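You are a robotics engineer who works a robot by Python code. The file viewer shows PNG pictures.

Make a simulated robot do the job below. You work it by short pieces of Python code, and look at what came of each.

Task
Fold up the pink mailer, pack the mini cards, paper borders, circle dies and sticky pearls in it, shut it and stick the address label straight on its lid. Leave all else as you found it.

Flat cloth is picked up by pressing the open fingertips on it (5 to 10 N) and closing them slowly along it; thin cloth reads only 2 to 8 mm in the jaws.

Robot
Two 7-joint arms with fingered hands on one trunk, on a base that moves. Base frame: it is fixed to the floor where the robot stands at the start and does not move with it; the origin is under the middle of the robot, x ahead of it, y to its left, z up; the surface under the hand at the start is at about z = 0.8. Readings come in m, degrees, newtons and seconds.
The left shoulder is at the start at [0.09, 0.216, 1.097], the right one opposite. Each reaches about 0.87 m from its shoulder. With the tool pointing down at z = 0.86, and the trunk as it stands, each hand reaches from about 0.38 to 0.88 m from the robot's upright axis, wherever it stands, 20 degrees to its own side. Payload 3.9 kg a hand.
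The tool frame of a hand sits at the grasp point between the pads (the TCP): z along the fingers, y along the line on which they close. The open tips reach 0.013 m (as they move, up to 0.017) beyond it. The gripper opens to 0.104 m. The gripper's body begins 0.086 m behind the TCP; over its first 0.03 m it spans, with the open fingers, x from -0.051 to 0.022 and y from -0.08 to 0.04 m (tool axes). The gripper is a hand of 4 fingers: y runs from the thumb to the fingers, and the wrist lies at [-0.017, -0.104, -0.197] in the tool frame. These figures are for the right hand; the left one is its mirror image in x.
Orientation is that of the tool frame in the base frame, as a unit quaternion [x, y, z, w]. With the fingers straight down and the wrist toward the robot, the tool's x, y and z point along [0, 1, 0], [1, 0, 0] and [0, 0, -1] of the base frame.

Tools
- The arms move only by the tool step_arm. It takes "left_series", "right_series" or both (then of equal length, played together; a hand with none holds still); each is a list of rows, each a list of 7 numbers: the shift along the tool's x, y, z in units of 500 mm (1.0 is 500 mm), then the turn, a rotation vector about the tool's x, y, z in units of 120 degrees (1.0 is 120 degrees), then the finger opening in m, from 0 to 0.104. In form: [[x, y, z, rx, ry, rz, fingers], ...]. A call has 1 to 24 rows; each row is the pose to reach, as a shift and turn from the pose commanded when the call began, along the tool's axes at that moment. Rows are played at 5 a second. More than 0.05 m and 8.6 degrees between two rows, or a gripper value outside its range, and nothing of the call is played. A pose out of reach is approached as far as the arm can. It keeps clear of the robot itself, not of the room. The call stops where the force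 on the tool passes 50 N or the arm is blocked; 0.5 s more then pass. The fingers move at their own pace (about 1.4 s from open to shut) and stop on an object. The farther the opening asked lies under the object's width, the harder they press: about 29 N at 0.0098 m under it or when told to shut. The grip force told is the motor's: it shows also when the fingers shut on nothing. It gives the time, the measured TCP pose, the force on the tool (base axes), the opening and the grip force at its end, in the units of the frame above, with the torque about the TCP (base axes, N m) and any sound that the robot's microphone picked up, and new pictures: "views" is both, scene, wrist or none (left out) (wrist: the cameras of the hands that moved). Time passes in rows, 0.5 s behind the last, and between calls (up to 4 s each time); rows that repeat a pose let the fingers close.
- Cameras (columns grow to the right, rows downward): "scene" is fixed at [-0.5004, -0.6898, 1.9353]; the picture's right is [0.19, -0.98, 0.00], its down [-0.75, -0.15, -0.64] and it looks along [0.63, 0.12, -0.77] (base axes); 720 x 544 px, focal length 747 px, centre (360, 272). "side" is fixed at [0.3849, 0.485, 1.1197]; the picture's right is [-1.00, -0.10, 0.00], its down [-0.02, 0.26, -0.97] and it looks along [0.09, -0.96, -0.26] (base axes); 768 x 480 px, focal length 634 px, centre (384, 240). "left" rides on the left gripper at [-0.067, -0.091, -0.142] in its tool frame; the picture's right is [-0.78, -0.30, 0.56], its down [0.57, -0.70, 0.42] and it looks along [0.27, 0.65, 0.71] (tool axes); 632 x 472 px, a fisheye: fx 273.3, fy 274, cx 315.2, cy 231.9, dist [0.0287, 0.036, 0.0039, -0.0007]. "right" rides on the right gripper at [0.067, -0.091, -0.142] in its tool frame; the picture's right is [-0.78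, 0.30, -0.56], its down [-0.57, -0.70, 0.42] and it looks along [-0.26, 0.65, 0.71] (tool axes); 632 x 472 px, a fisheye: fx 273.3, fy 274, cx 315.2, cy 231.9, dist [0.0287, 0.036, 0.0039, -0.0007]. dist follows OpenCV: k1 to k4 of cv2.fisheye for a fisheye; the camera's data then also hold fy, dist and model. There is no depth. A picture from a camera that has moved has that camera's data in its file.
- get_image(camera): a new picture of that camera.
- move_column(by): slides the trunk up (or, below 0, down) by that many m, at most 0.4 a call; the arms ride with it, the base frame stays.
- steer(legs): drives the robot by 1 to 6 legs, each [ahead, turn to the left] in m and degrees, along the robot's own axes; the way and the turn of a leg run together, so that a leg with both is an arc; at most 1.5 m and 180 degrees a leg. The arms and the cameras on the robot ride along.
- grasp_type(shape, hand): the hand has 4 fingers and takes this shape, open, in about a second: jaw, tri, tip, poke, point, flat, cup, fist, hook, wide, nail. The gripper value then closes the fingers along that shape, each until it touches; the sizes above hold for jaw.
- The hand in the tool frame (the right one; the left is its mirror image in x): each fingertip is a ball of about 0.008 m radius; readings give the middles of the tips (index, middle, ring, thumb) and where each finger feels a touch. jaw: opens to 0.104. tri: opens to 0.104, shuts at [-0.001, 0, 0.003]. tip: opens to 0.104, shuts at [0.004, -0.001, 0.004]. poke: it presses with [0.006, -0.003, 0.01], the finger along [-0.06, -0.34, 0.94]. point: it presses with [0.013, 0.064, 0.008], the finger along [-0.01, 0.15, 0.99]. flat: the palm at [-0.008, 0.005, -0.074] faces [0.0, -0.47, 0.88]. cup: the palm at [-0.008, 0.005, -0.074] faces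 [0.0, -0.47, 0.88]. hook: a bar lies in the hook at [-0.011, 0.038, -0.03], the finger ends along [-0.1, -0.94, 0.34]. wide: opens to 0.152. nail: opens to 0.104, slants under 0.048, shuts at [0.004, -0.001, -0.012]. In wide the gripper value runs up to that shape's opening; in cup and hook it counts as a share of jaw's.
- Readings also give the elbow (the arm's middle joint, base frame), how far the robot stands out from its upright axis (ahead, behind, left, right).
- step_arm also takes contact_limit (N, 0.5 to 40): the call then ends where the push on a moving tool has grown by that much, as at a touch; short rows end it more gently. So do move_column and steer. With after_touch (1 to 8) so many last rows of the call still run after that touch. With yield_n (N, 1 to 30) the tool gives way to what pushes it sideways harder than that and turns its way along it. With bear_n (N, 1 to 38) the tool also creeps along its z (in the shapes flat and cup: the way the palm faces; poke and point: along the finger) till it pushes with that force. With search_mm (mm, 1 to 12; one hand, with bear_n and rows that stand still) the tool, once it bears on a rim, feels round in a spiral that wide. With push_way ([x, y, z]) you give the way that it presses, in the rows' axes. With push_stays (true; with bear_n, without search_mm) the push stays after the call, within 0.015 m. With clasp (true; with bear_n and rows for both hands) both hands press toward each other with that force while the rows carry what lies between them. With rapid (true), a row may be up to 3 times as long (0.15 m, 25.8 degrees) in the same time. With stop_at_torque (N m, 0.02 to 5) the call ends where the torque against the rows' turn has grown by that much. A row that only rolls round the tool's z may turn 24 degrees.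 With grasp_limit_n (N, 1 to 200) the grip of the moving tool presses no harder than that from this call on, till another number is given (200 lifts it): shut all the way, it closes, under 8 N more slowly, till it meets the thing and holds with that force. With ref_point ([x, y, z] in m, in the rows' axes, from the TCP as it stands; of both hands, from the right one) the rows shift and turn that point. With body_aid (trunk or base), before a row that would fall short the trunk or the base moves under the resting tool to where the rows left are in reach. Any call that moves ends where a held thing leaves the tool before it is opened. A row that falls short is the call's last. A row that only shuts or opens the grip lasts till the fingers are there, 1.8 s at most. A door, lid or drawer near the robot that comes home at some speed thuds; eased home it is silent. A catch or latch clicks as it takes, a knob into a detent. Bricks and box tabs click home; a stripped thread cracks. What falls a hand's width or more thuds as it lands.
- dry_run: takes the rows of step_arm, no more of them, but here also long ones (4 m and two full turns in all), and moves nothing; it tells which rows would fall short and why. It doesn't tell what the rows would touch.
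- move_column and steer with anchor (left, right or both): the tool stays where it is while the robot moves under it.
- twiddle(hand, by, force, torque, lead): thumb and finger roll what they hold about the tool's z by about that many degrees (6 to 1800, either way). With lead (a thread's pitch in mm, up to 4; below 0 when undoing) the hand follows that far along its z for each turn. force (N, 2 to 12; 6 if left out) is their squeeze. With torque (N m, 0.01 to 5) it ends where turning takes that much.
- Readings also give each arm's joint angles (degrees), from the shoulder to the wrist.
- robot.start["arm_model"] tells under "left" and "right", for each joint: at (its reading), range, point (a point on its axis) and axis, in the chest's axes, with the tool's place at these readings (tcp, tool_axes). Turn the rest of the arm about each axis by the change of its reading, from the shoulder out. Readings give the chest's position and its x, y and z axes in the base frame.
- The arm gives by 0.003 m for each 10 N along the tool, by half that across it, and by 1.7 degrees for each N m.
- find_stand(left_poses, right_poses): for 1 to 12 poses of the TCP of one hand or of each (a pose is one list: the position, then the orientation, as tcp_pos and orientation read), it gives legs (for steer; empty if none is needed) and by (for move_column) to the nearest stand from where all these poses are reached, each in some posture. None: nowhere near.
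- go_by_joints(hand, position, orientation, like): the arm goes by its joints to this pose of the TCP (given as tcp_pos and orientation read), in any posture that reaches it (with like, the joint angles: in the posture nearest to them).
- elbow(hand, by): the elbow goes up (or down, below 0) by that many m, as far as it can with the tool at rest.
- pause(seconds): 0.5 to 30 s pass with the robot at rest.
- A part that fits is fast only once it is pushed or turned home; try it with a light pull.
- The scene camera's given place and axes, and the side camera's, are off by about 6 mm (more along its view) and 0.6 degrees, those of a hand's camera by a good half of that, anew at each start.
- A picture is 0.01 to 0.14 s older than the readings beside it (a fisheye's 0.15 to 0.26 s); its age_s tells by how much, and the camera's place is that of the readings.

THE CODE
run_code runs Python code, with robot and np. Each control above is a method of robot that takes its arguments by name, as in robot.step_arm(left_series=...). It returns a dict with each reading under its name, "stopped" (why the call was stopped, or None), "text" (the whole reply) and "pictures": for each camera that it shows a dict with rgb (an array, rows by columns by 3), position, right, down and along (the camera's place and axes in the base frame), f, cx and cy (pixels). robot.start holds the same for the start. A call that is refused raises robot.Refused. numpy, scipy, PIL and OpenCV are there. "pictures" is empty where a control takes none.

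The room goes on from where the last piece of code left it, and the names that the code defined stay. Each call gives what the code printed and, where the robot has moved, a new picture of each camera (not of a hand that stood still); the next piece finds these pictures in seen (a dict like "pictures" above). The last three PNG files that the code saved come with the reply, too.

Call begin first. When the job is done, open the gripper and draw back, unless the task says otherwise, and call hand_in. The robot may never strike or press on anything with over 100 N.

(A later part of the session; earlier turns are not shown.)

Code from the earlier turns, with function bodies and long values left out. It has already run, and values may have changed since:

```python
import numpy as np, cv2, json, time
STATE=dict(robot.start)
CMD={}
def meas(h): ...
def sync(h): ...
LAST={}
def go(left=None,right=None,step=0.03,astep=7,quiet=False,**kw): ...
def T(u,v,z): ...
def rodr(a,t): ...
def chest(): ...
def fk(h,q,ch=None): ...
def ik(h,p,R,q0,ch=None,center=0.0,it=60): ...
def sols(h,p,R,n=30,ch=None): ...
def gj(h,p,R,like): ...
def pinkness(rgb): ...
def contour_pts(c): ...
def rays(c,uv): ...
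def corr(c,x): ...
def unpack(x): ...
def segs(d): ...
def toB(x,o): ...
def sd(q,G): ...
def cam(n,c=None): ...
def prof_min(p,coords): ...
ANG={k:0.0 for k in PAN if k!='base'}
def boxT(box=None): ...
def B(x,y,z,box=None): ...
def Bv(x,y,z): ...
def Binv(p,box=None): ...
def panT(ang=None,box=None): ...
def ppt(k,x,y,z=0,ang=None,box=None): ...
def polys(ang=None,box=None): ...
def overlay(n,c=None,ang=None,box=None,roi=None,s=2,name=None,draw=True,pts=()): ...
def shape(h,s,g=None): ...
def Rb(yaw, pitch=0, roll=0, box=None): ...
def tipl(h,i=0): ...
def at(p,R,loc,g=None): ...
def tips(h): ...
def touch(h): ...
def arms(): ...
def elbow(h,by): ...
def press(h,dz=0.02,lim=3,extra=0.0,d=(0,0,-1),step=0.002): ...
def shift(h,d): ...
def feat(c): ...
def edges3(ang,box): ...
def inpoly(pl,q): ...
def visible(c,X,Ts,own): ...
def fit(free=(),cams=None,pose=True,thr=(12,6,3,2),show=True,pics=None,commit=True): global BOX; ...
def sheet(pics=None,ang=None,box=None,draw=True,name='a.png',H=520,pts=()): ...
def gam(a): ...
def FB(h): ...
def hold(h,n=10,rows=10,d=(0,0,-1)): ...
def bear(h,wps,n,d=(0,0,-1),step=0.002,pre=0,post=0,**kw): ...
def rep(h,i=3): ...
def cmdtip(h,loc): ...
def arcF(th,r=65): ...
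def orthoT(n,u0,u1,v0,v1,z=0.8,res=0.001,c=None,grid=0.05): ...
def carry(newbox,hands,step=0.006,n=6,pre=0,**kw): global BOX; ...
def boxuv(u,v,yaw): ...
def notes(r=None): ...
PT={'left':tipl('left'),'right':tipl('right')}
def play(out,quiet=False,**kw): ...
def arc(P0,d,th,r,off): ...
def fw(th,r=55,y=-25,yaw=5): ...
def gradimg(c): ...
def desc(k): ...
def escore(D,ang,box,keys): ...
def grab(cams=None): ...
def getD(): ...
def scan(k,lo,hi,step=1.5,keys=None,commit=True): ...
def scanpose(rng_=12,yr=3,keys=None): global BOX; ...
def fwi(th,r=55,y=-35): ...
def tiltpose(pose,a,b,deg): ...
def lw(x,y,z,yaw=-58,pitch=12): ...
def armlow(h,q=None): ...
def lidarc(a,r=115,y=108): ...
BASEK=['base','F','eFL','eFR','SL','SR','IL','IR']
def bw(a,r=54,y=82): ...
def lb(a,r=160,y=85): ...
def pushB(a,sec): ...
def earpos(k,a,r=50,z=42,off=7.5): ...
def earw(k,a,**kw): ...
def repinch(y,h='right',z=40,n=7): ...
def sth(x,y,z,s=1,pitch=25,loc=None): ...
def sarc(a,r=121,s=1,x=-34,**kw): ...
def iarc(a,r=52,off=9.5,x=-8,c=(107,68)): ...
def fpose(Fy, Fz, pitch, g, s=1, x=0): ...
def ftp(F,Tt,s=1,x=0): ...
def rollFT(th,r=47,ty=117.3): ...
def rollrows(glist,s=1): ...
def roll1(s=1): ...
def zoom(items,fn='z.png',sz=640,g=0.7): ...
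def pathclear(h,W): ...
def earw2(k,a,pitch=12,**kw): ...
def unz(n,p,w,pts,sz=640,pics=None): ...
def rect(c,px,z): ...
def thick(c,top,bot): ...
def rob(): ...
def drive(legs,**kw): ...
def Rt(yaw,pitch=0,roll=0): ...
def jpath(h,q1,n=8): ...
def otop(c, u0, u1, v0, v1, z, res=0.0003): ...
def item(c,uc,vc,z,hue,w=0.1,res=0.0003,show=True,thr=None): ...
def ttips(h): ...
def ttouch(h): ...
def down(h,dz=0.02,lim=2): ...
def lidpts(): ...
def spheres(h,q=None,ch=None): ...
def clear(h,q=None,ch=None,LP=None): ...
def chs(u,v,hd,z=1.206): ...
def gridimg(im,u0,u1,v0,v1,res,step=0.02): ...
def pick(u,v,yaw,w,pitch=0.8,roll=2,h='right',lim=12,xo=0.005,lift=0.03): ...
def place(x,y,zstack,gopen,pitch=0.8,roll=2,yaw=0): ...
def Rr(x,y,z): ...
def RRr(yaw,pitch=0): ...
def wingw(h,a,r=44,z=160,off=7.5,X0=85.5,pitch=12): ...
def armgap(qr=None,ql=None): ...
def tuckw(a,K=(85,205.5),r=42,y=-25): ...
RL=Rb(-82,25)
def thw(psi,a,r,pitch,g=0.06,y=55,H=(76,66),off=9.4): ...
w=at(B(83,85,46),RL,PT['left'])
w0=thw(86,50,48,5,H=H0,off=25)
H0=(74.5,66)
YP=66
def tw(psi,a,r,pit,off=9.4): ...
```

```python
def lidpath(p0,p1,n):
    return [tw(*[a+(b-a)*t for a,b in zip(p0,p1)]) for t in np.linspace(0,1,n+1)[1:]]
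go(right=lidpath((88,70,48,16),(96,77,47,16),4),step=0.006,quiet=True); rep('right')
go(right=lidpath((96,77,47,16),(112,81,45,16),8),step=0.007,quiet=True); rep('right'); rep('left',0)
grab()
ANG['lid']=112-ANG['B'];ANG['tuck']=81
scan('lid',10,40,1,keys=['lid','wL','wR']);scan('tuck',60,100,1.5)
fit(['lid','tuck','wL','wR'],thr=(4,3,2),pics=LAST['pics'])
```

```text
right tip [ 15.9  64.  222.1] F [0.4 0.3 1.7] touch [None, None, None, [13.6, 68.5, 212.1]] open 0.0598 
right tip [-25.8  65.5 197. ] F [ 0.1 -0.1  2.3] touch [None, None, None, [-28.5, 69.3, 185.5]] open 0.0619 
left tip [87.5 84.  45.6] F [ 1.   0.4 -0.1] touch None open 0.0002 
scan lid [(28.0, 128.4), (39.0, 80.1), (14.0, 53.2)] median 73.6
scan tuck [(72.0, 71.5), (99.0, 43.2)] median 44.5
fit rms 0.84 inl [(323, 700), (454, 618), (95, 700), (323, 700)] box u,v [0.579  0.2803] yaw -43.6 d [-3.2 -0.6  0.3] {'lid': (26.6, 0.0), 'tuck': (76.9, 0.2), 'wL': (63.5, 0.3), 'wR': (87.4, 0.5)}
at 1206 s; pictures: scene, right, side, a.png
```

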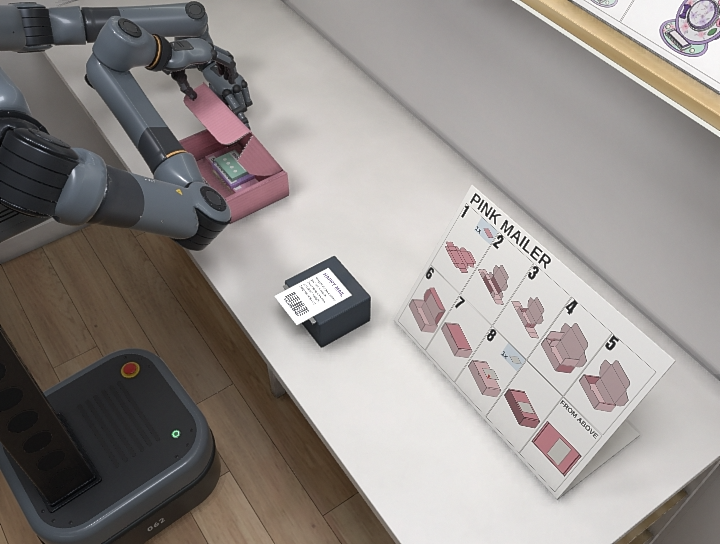

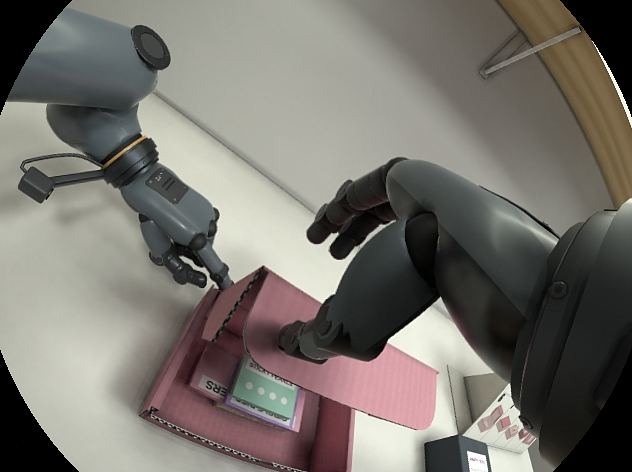

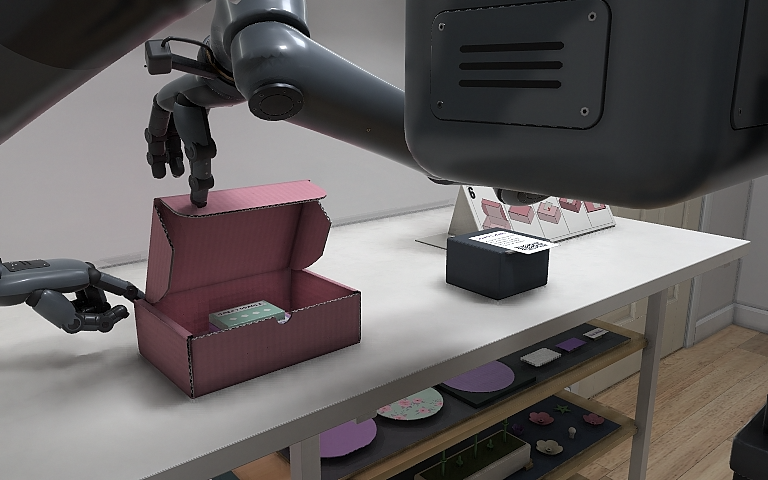

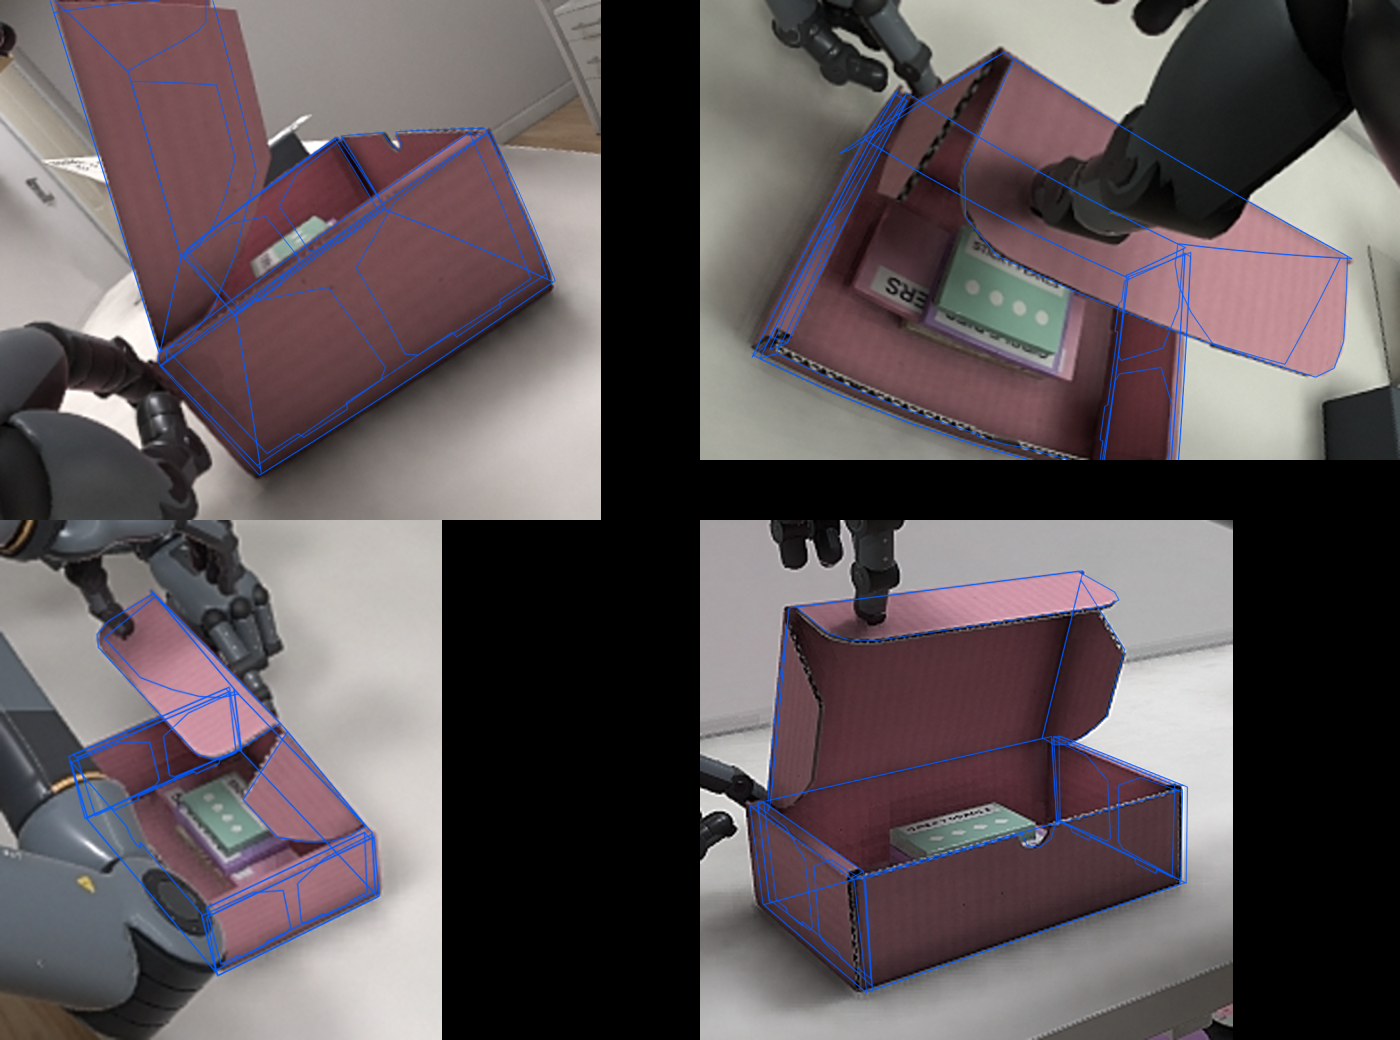

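```python
p=T(0.5809,0.283,0);BOX=[p[0],p[1],-43.9];ANG['wL']=90;ANG['lid']=25.5
fit(['lid','tuck','wR'],thr=(3,2),pics=LAST['pics'])
zoom([('side',B(50,-100,80),50),('side',B(50,100,80),60),('scene',B(50,-100,70),35),('right',B(40,100,80),50)])
```

```text
fit rms 0.65 inl [(168, 700), (448, 618), (95, 700), (336, 700)] box u,v [0.5796 0.2815] yaw -44.0 d [-2.  -0.2 -0.1] {'lid': (26.7, 0.0), 'tuck': (76.6, 0.2), 'wR': (86.5, 0.5)}
at 1206 s; pictures: a.png, z.png
```

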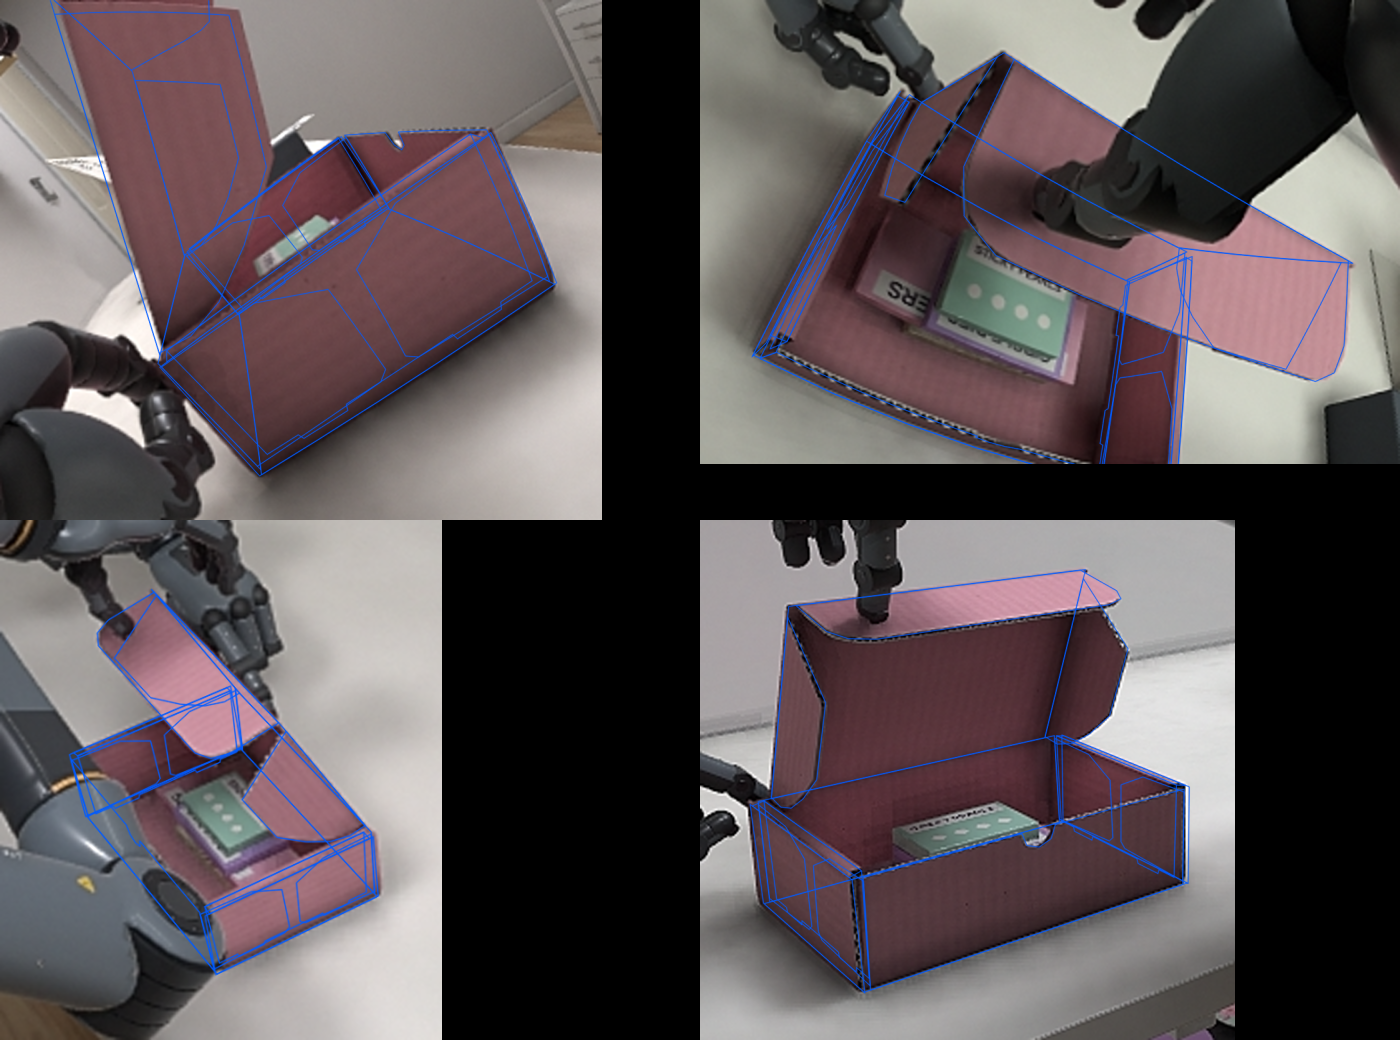

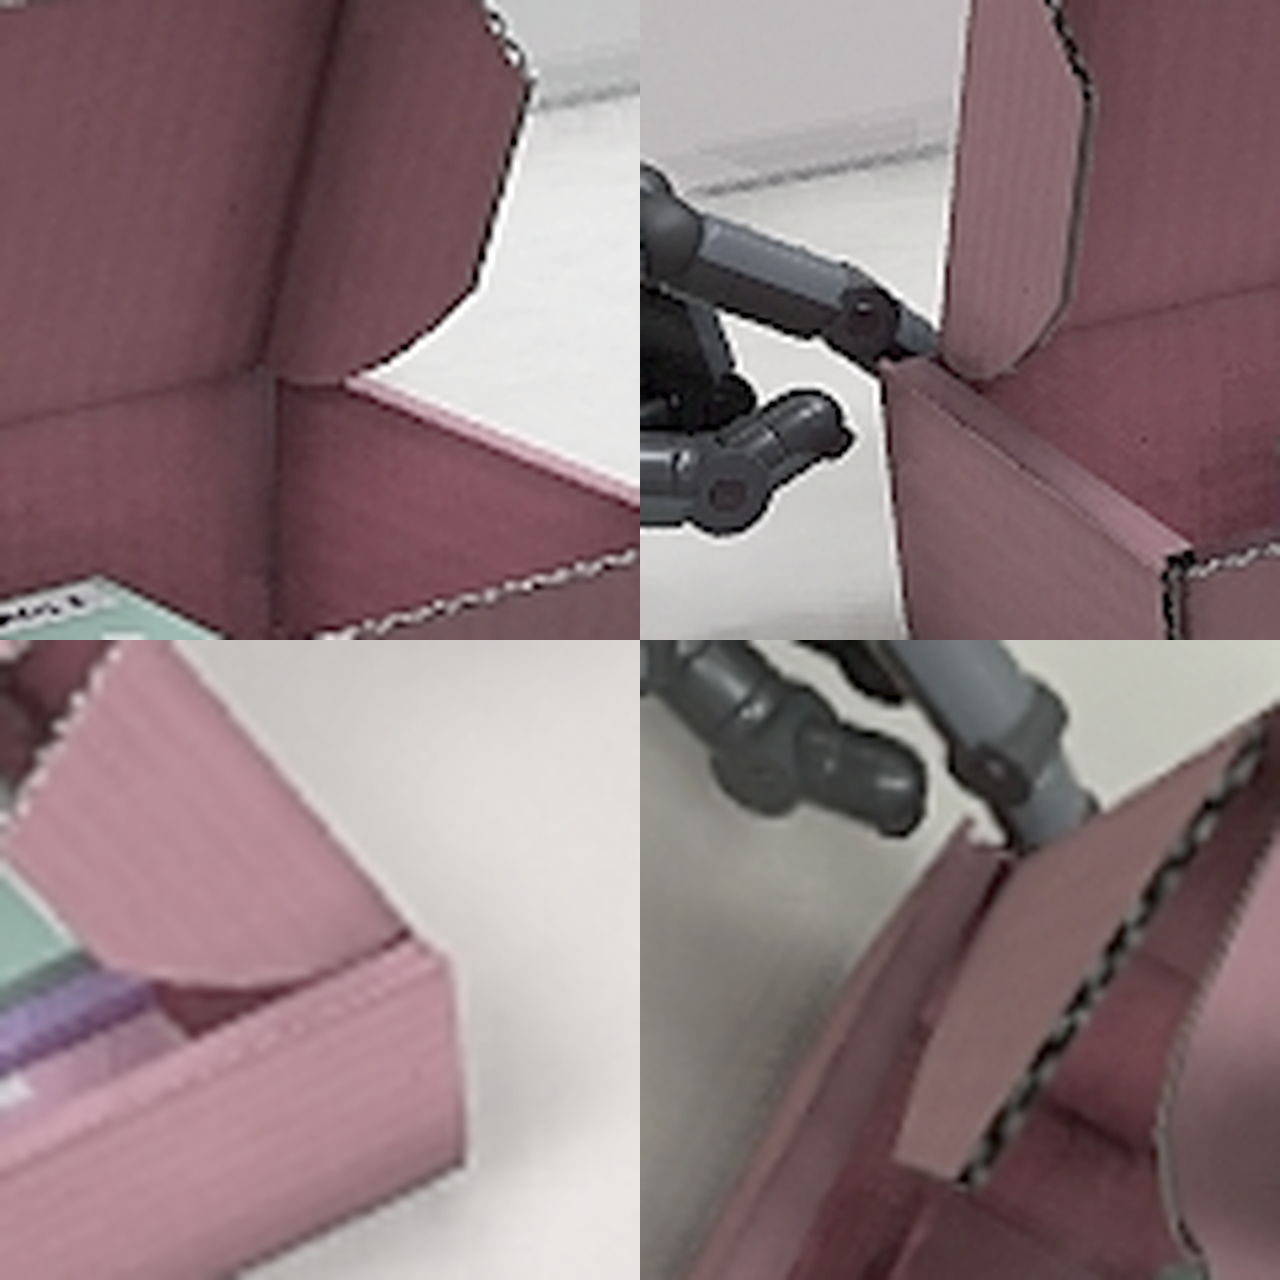

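```python
go(right=lidpath((113,79,45,16),(126,82,44,17),7),step=0.007,quiet=True); rep('right')
go(right=lidpath((126,82,44,17),(140,85,42.5,19),7),step=0.007,quiet=True); rep('right'); rep('left',0)
grab()
ANG['lid']=141-ANG['B'];ANG['tuck']=81
scan('lid',40,65,1,keys=['lid','wL','wR']);scan('tuck',60,100,1.5)
fit(['lid','tuck'],thr=(3,2),pics=LAST['pics'])
```

```text
right tip [-50.8  66.2 168.6] F [-1.   0.3  2.1] touch [None, None, None, [-52.8, 68.3, 158.1]] open 0.0638 
right tip [-69.8  64.8 134.1] F [-1.4  0.6  2.2] touch [None, None, None, [-63.5, 64.9, 129.1]] open 0.0614 
left tip [88.5 85.8 45.7] F [-0.3 -0.6  0.7] touch None open 0.0002 
scan lid [(55.0, 137.4), (46.0, 50.8)] median 68.3
scan tuck [(78.0, 80.0)] median 58.7
fit rms 0.70 inl [(233, 633), (312, 380), (95, 700), (401, 584)] box u,v [0.5799 0.2813] yaw -43.6 d [ 0.1 -0.4  0.4] {'lid': (54.6, 0.0), 'tuck': (77.8, 0.3)}
at 1209 s; pictures: scene, right, side, a.png
```

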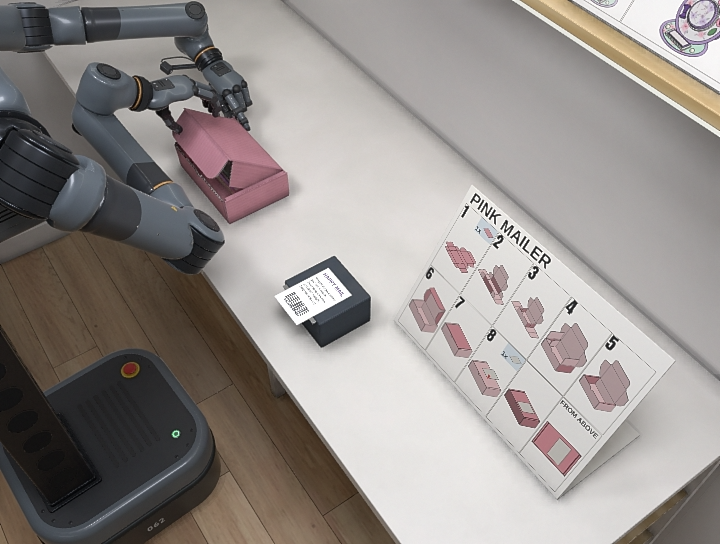

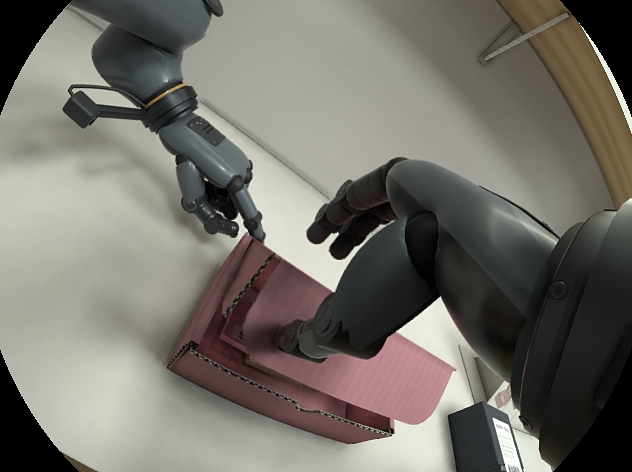

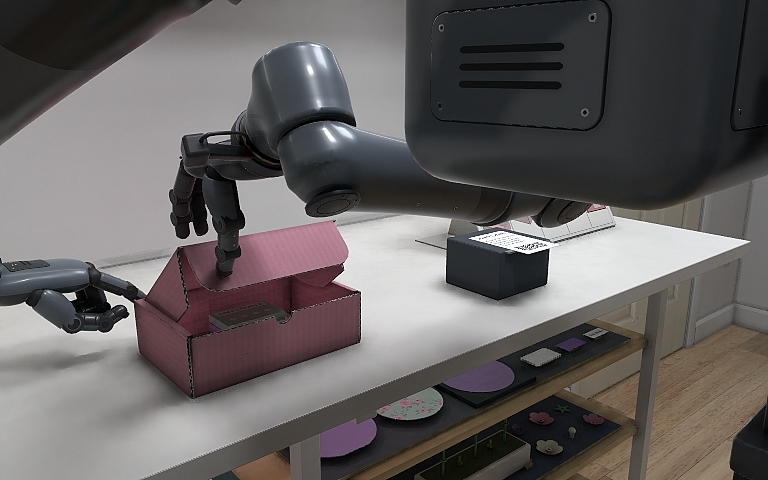

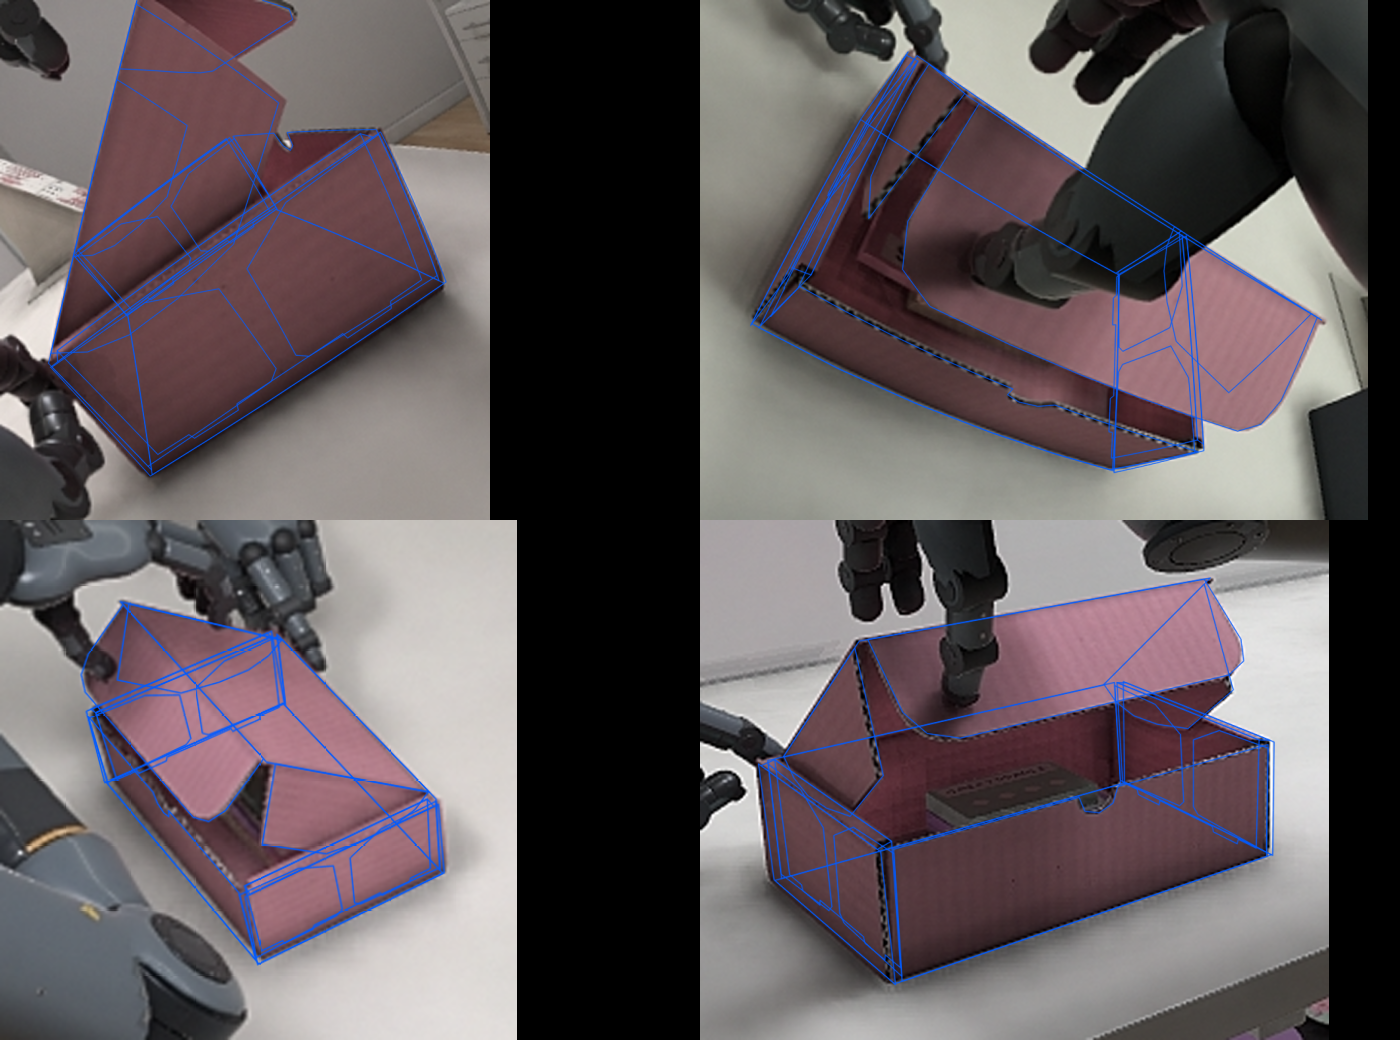

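```python
def lidstate():
    K=Binv(ppt('lid',277,0));E=Binv(ppt('tuck',337,0));Hh=Binv(ppt('lid',137,0));Ft=Binv(ppt('F',-137,50))
    d=(E-K)[[0,2]]/60;n=np.array([d[1],-d[0]]);q=(tips('right')[3]-K)[[0,2]]
    print('psi %.1f a %.1f H'%(ANG['B']+ANG['lid'],ANG['tuck']),Hh[[0,2]].round(1),'K',K[[0,2]].round(1),'tip',E[[0,2]].round(1),'Ftop',Ft[[0,2]].round(1),'thumb r %.1f off %.1f'%(q@d,q@n))
lidstate()
def tw(psi,a,r,pit,off=8.3): return thw(psi,a,r,pit,y=65,H=H0,off=off)
print(Binv(tw(142.5,77.8,36.3,19)[0]),Binv(CMD['right'][0]),Binv(meas('right')[0]))
go(right=lidpath((142.5,77.8,36.3,19),(150,92,33.5,22),8),step=0.004,quiet=True); rep('right'); rep('left',0)
grab()
ANG['lid']=150-ANG['B'];ANG['tuck']=90
scan('lid',55,72,1,keys=['lid','wL','wR']);scan('tuck',75,105,1)
fit(['F','B','lid','tuck'],thr=(3,2),pics=LAST['pics']);lidstate()
```

```text
psi 142.5 a 77.8 H [74.4 66. ] K [-36.6 151.2] tip [-82.4 112.4] Ftop [-74.5  66. ] thumb r 36.3 off 8.4
[-33.7242  65.     149.612 ] [-33.3733  66.4305 148.1187] [-33.1196  65.2918 149.9   ]
right tip [-71.8  64.4 111.1] F [-2.9  0.9  2.4] touch [None, None, None, [-65.6, 65.2, 106.3]] open 0.0611 
left tip [88.7 86.3 46.4] F [ 1.4 -0.5 -0.3] touch [[80.0, 106.8, 67.2], None, None, None] open 0.096 
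scan lid [(61.0, 150.0)] median 85.5
scan tuck [(84.0, 65.0)] median 52.2
fit rms 0.58 inl [(235, 611), (447, 569), (81, 700), (253, 472)] box u,v [0.5856 0.2817] yaw -44.1 d [ 4.4 -3.6 -0.5] {'F': (86.1, 0.2), 'B': (91.2, 0.2), 'lid': (59.1, 0.2), 'tuck': (82.3, 0.3)}
psi 150.3 a 82.3 H [70.7 66. ] K [-50.9 135.4] tip [-87.4  87.8] Ftop [-76.4  65.8] thumb r 35.8 off 6.7
at 1211 s; pictures: scene, right, left, side, a.png
```

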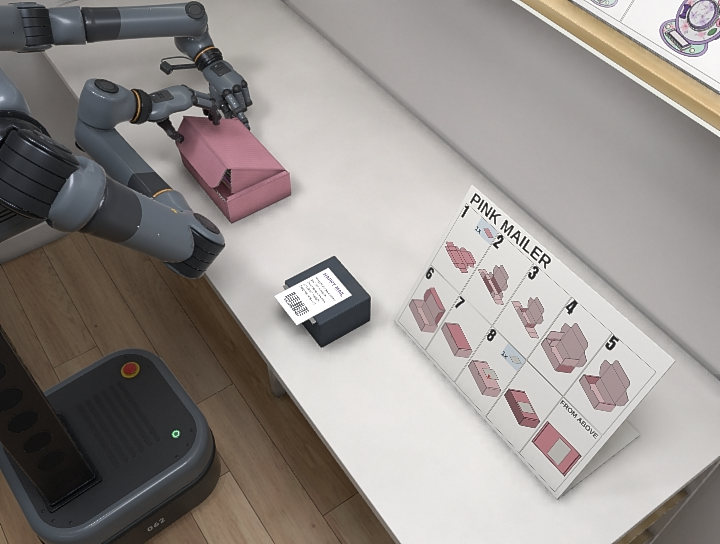

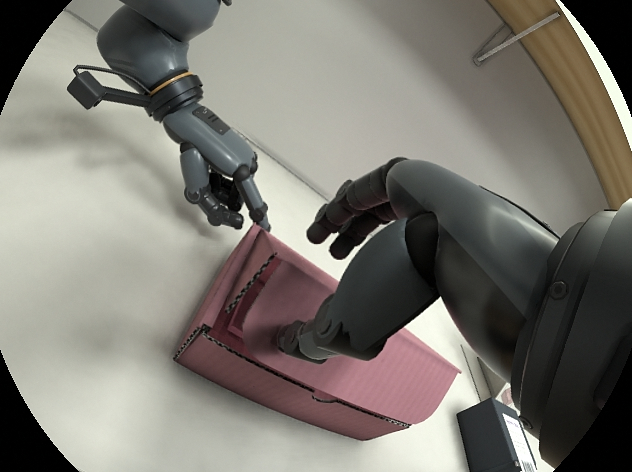

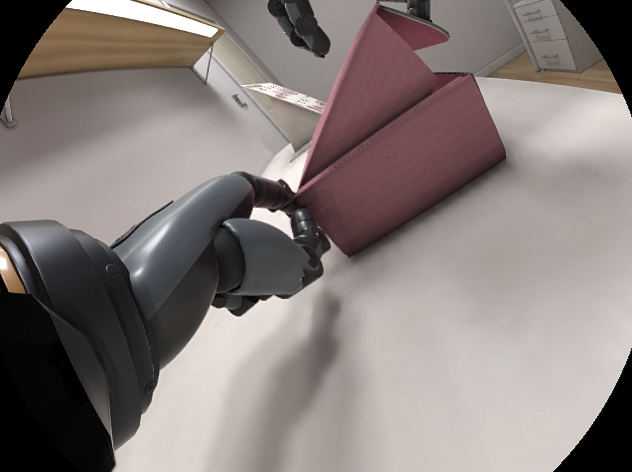

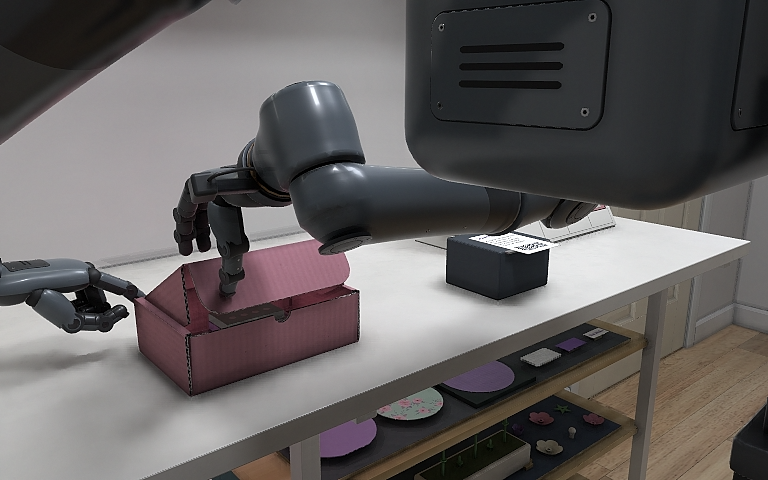

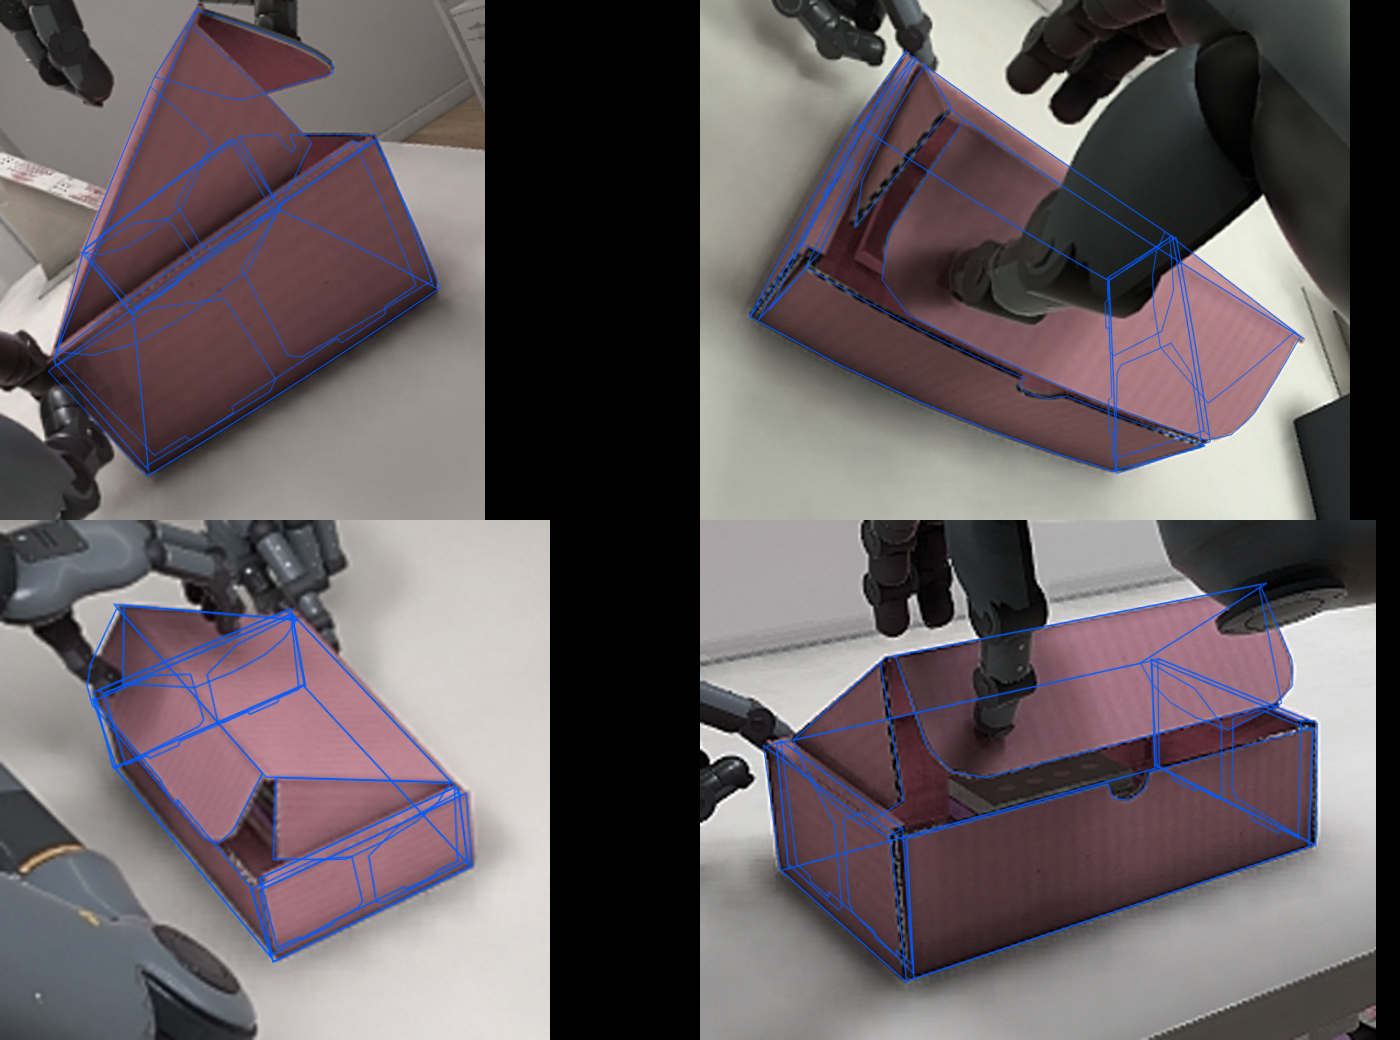

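```python
H0=(70.7,66)
def tw(psi,a,r,pit,off=6.7): return thw(psi,a,r,pit,y=64.5,H=H0,off=off)
print(Binv(tw(150.3,82.3,35.8,22)[0]),Binv(CMD['right'][0]),Binv(meas('right')[0]))
go(right=lidpath((150.3,82.3,35.8,22),(152.5,97,33.5,24),7),step=0.003,quiet=True); rep('right'); rep('left',0)
grab()
ANG['lid']=152.5-ANG['B'];ANG['tuck']=94
scan('lid',55,72,1,keys=['lid','wL','wR']);scan('tuck',80,105,1)
fit(['F','B','lid','tuck'],thr=(3,2),pics=LAST['pics']);lidstate()
```

```text
[-42.9387  64.5    128.3848] [-41.0428  64.2453 127.7091] [-41.3229  63.8035 128.1   ]
right tip [-72.4  62.4 102.8] F [-4.  -0.9  1.7] touch [None, None, None, [-67.0, 63.2, 100.4]] open 0.06 
left tip [82.8 85.5 47.4] F [ 2.8 -0.3  0.1] touch [[74.3, 105.9, 67.1], None, None, None] open 0.0 
scan lid [(60.0, 149.2), (72.0, 80.4)] median 85.1
scan tuck [(90.0, 69.1)] median 58.8
fit rms 0.55 inl [(254, 627), (418, 551), (84, 700), (209, 375)] box u,v [0.5876 0.2807] yaw -43.9 d [ 0.7 -2.2  0.2] {'F': (86.8, 0.2), 'B': (89.7, 0.2), 'lid': (62.9, 0.2), 'tuck': (87.1, 0.3)}
psi 152.6 a 87.1 H [72.3 66. ] K [-52.  130.4] tip [-82.3  78.7] Ftop [-75.7  65.9] thumb r 35.1 off 5.2
at 1213 s; pictures: scene, right, left, side, a.png
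```

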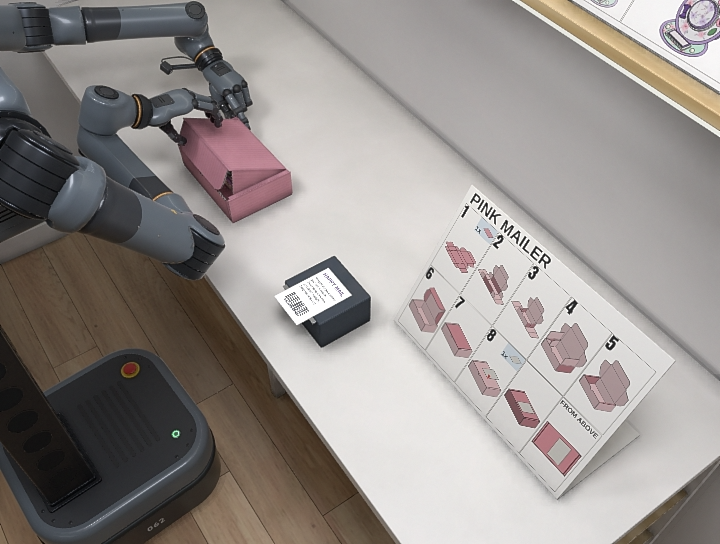

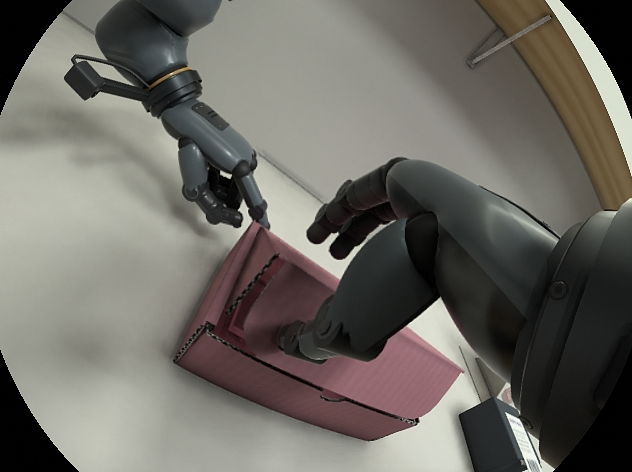

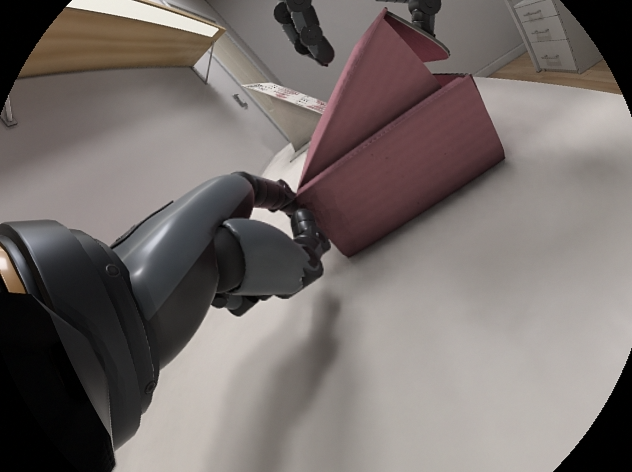

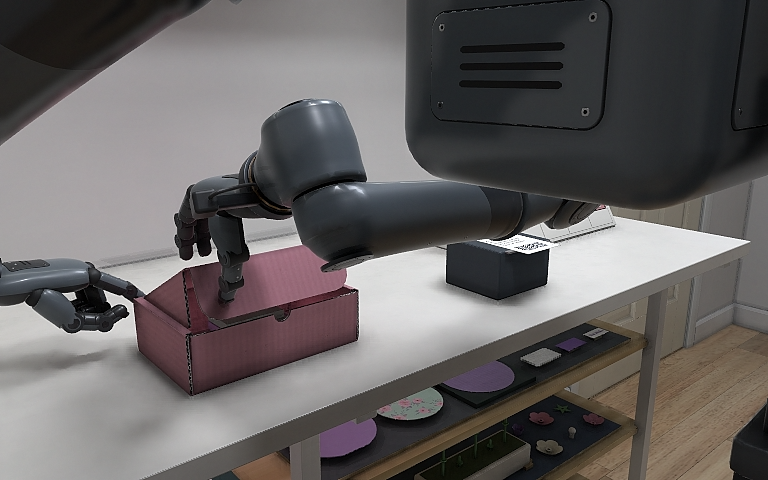

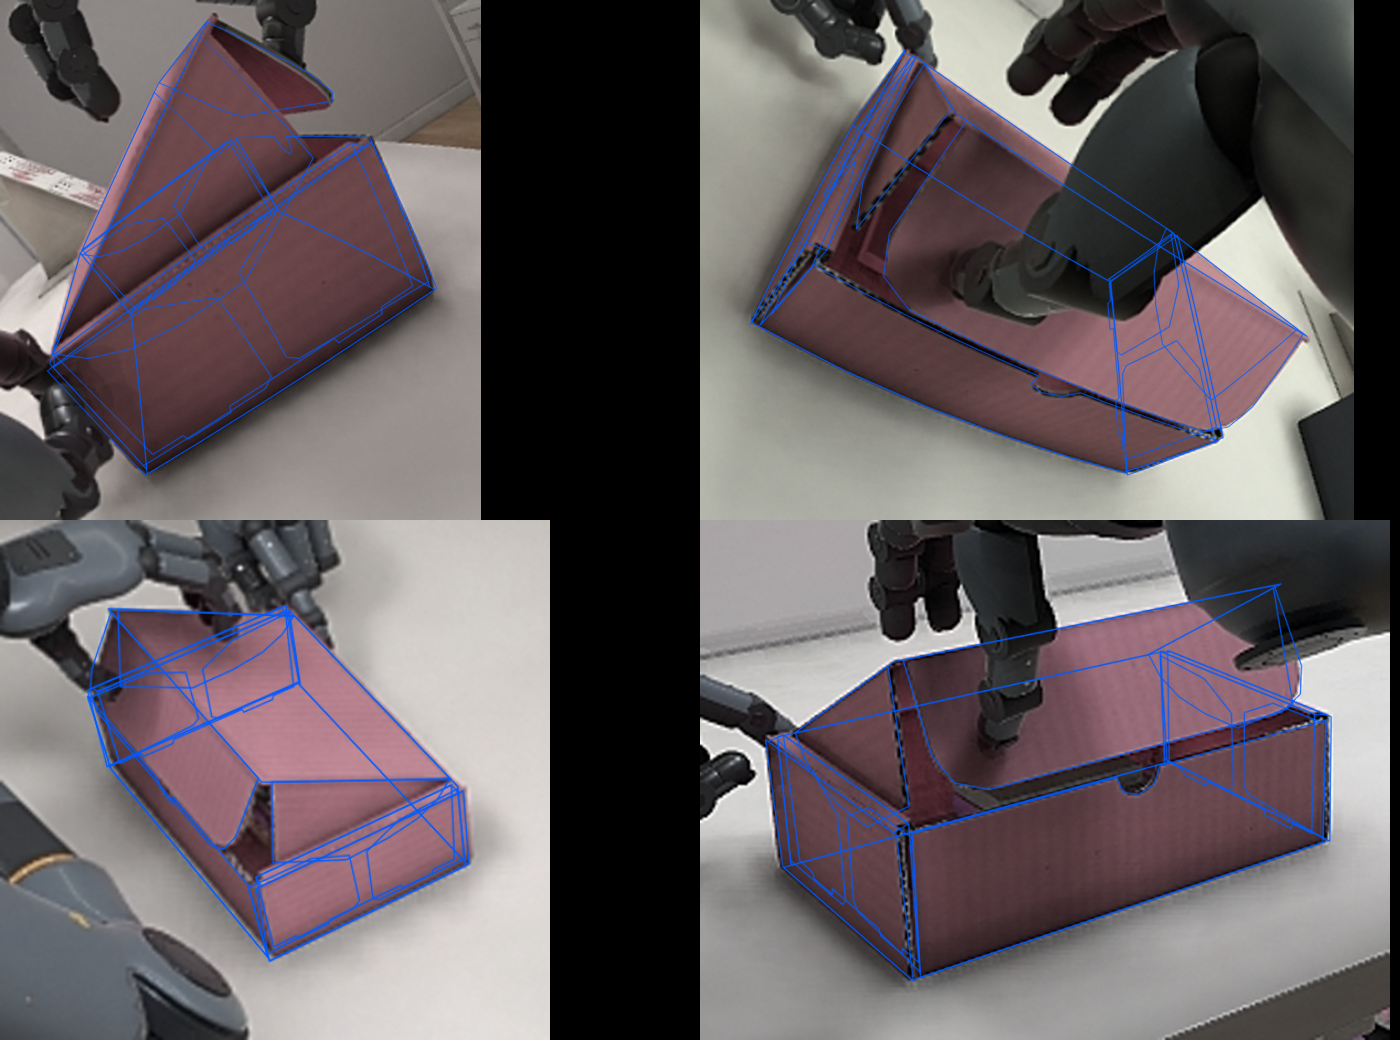

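```python
def bsh(h,d): 
    return (CMD[h][0]+boxT()[:3,:3]@(np.array(d,float)/1000),None)
go(right=bsh('right',(7.5,0,-3)),step=0.002,quiet=True); rep('right'); rep('left',0)
grab()
ANG['tuck']=96
scan('lid',55,72,1,keys=['lid','wL','wR']);scan('tuck',85,108,1)
fit(['F','B','lid','tuck'],thr=(3,2),pics=LAST['pics']);lidstate()
zoom([('left',B(-70,80,75),35),('side',B(-72,70,70),45),('scene',B(-70,-85,70),25),('right',B(-72,70,70),45)])
```

```text
right tip [-67.3  63.6 100.3] F [-4.9 -1.   2.7] touch [None, None, None, [-60.9, 64.9, 98.8]] open 0.0619 
left tip [81.6 88.6 45.7] F [3.3 0.3 1.7] touch [[73.8, 104.4, 64.8], None, None, None] open 0.0959 
scan lid [(62.0, 151.7), (71.0, 85.7)] median 89.8
scan tuck [(101.0, 70.5), (93.0, 65.9)] median 64.7
fit rms 0.58 inl [(262, 652), (323, 450), (110, 700), (185, 341)] box u,v [0.5886 0.28  ] yaw -43.7 d [ 0.2 -1.2  0.2] {'F': (86.5, 0.4), 'B': (87.8, 0.2), 'lid': (64.9, 0.2), 'tuck': (97.5, 0.4)}
psi 152.7 a 97.5 H [74.5 66. ] K [-49.9 130.1] tip [-70.2  73.7] Ftop [-75.9  65.9] thumb r 34.2 off 7.0
at 1215 s; pictures: scene, right, left, side, a.png, z.png
```

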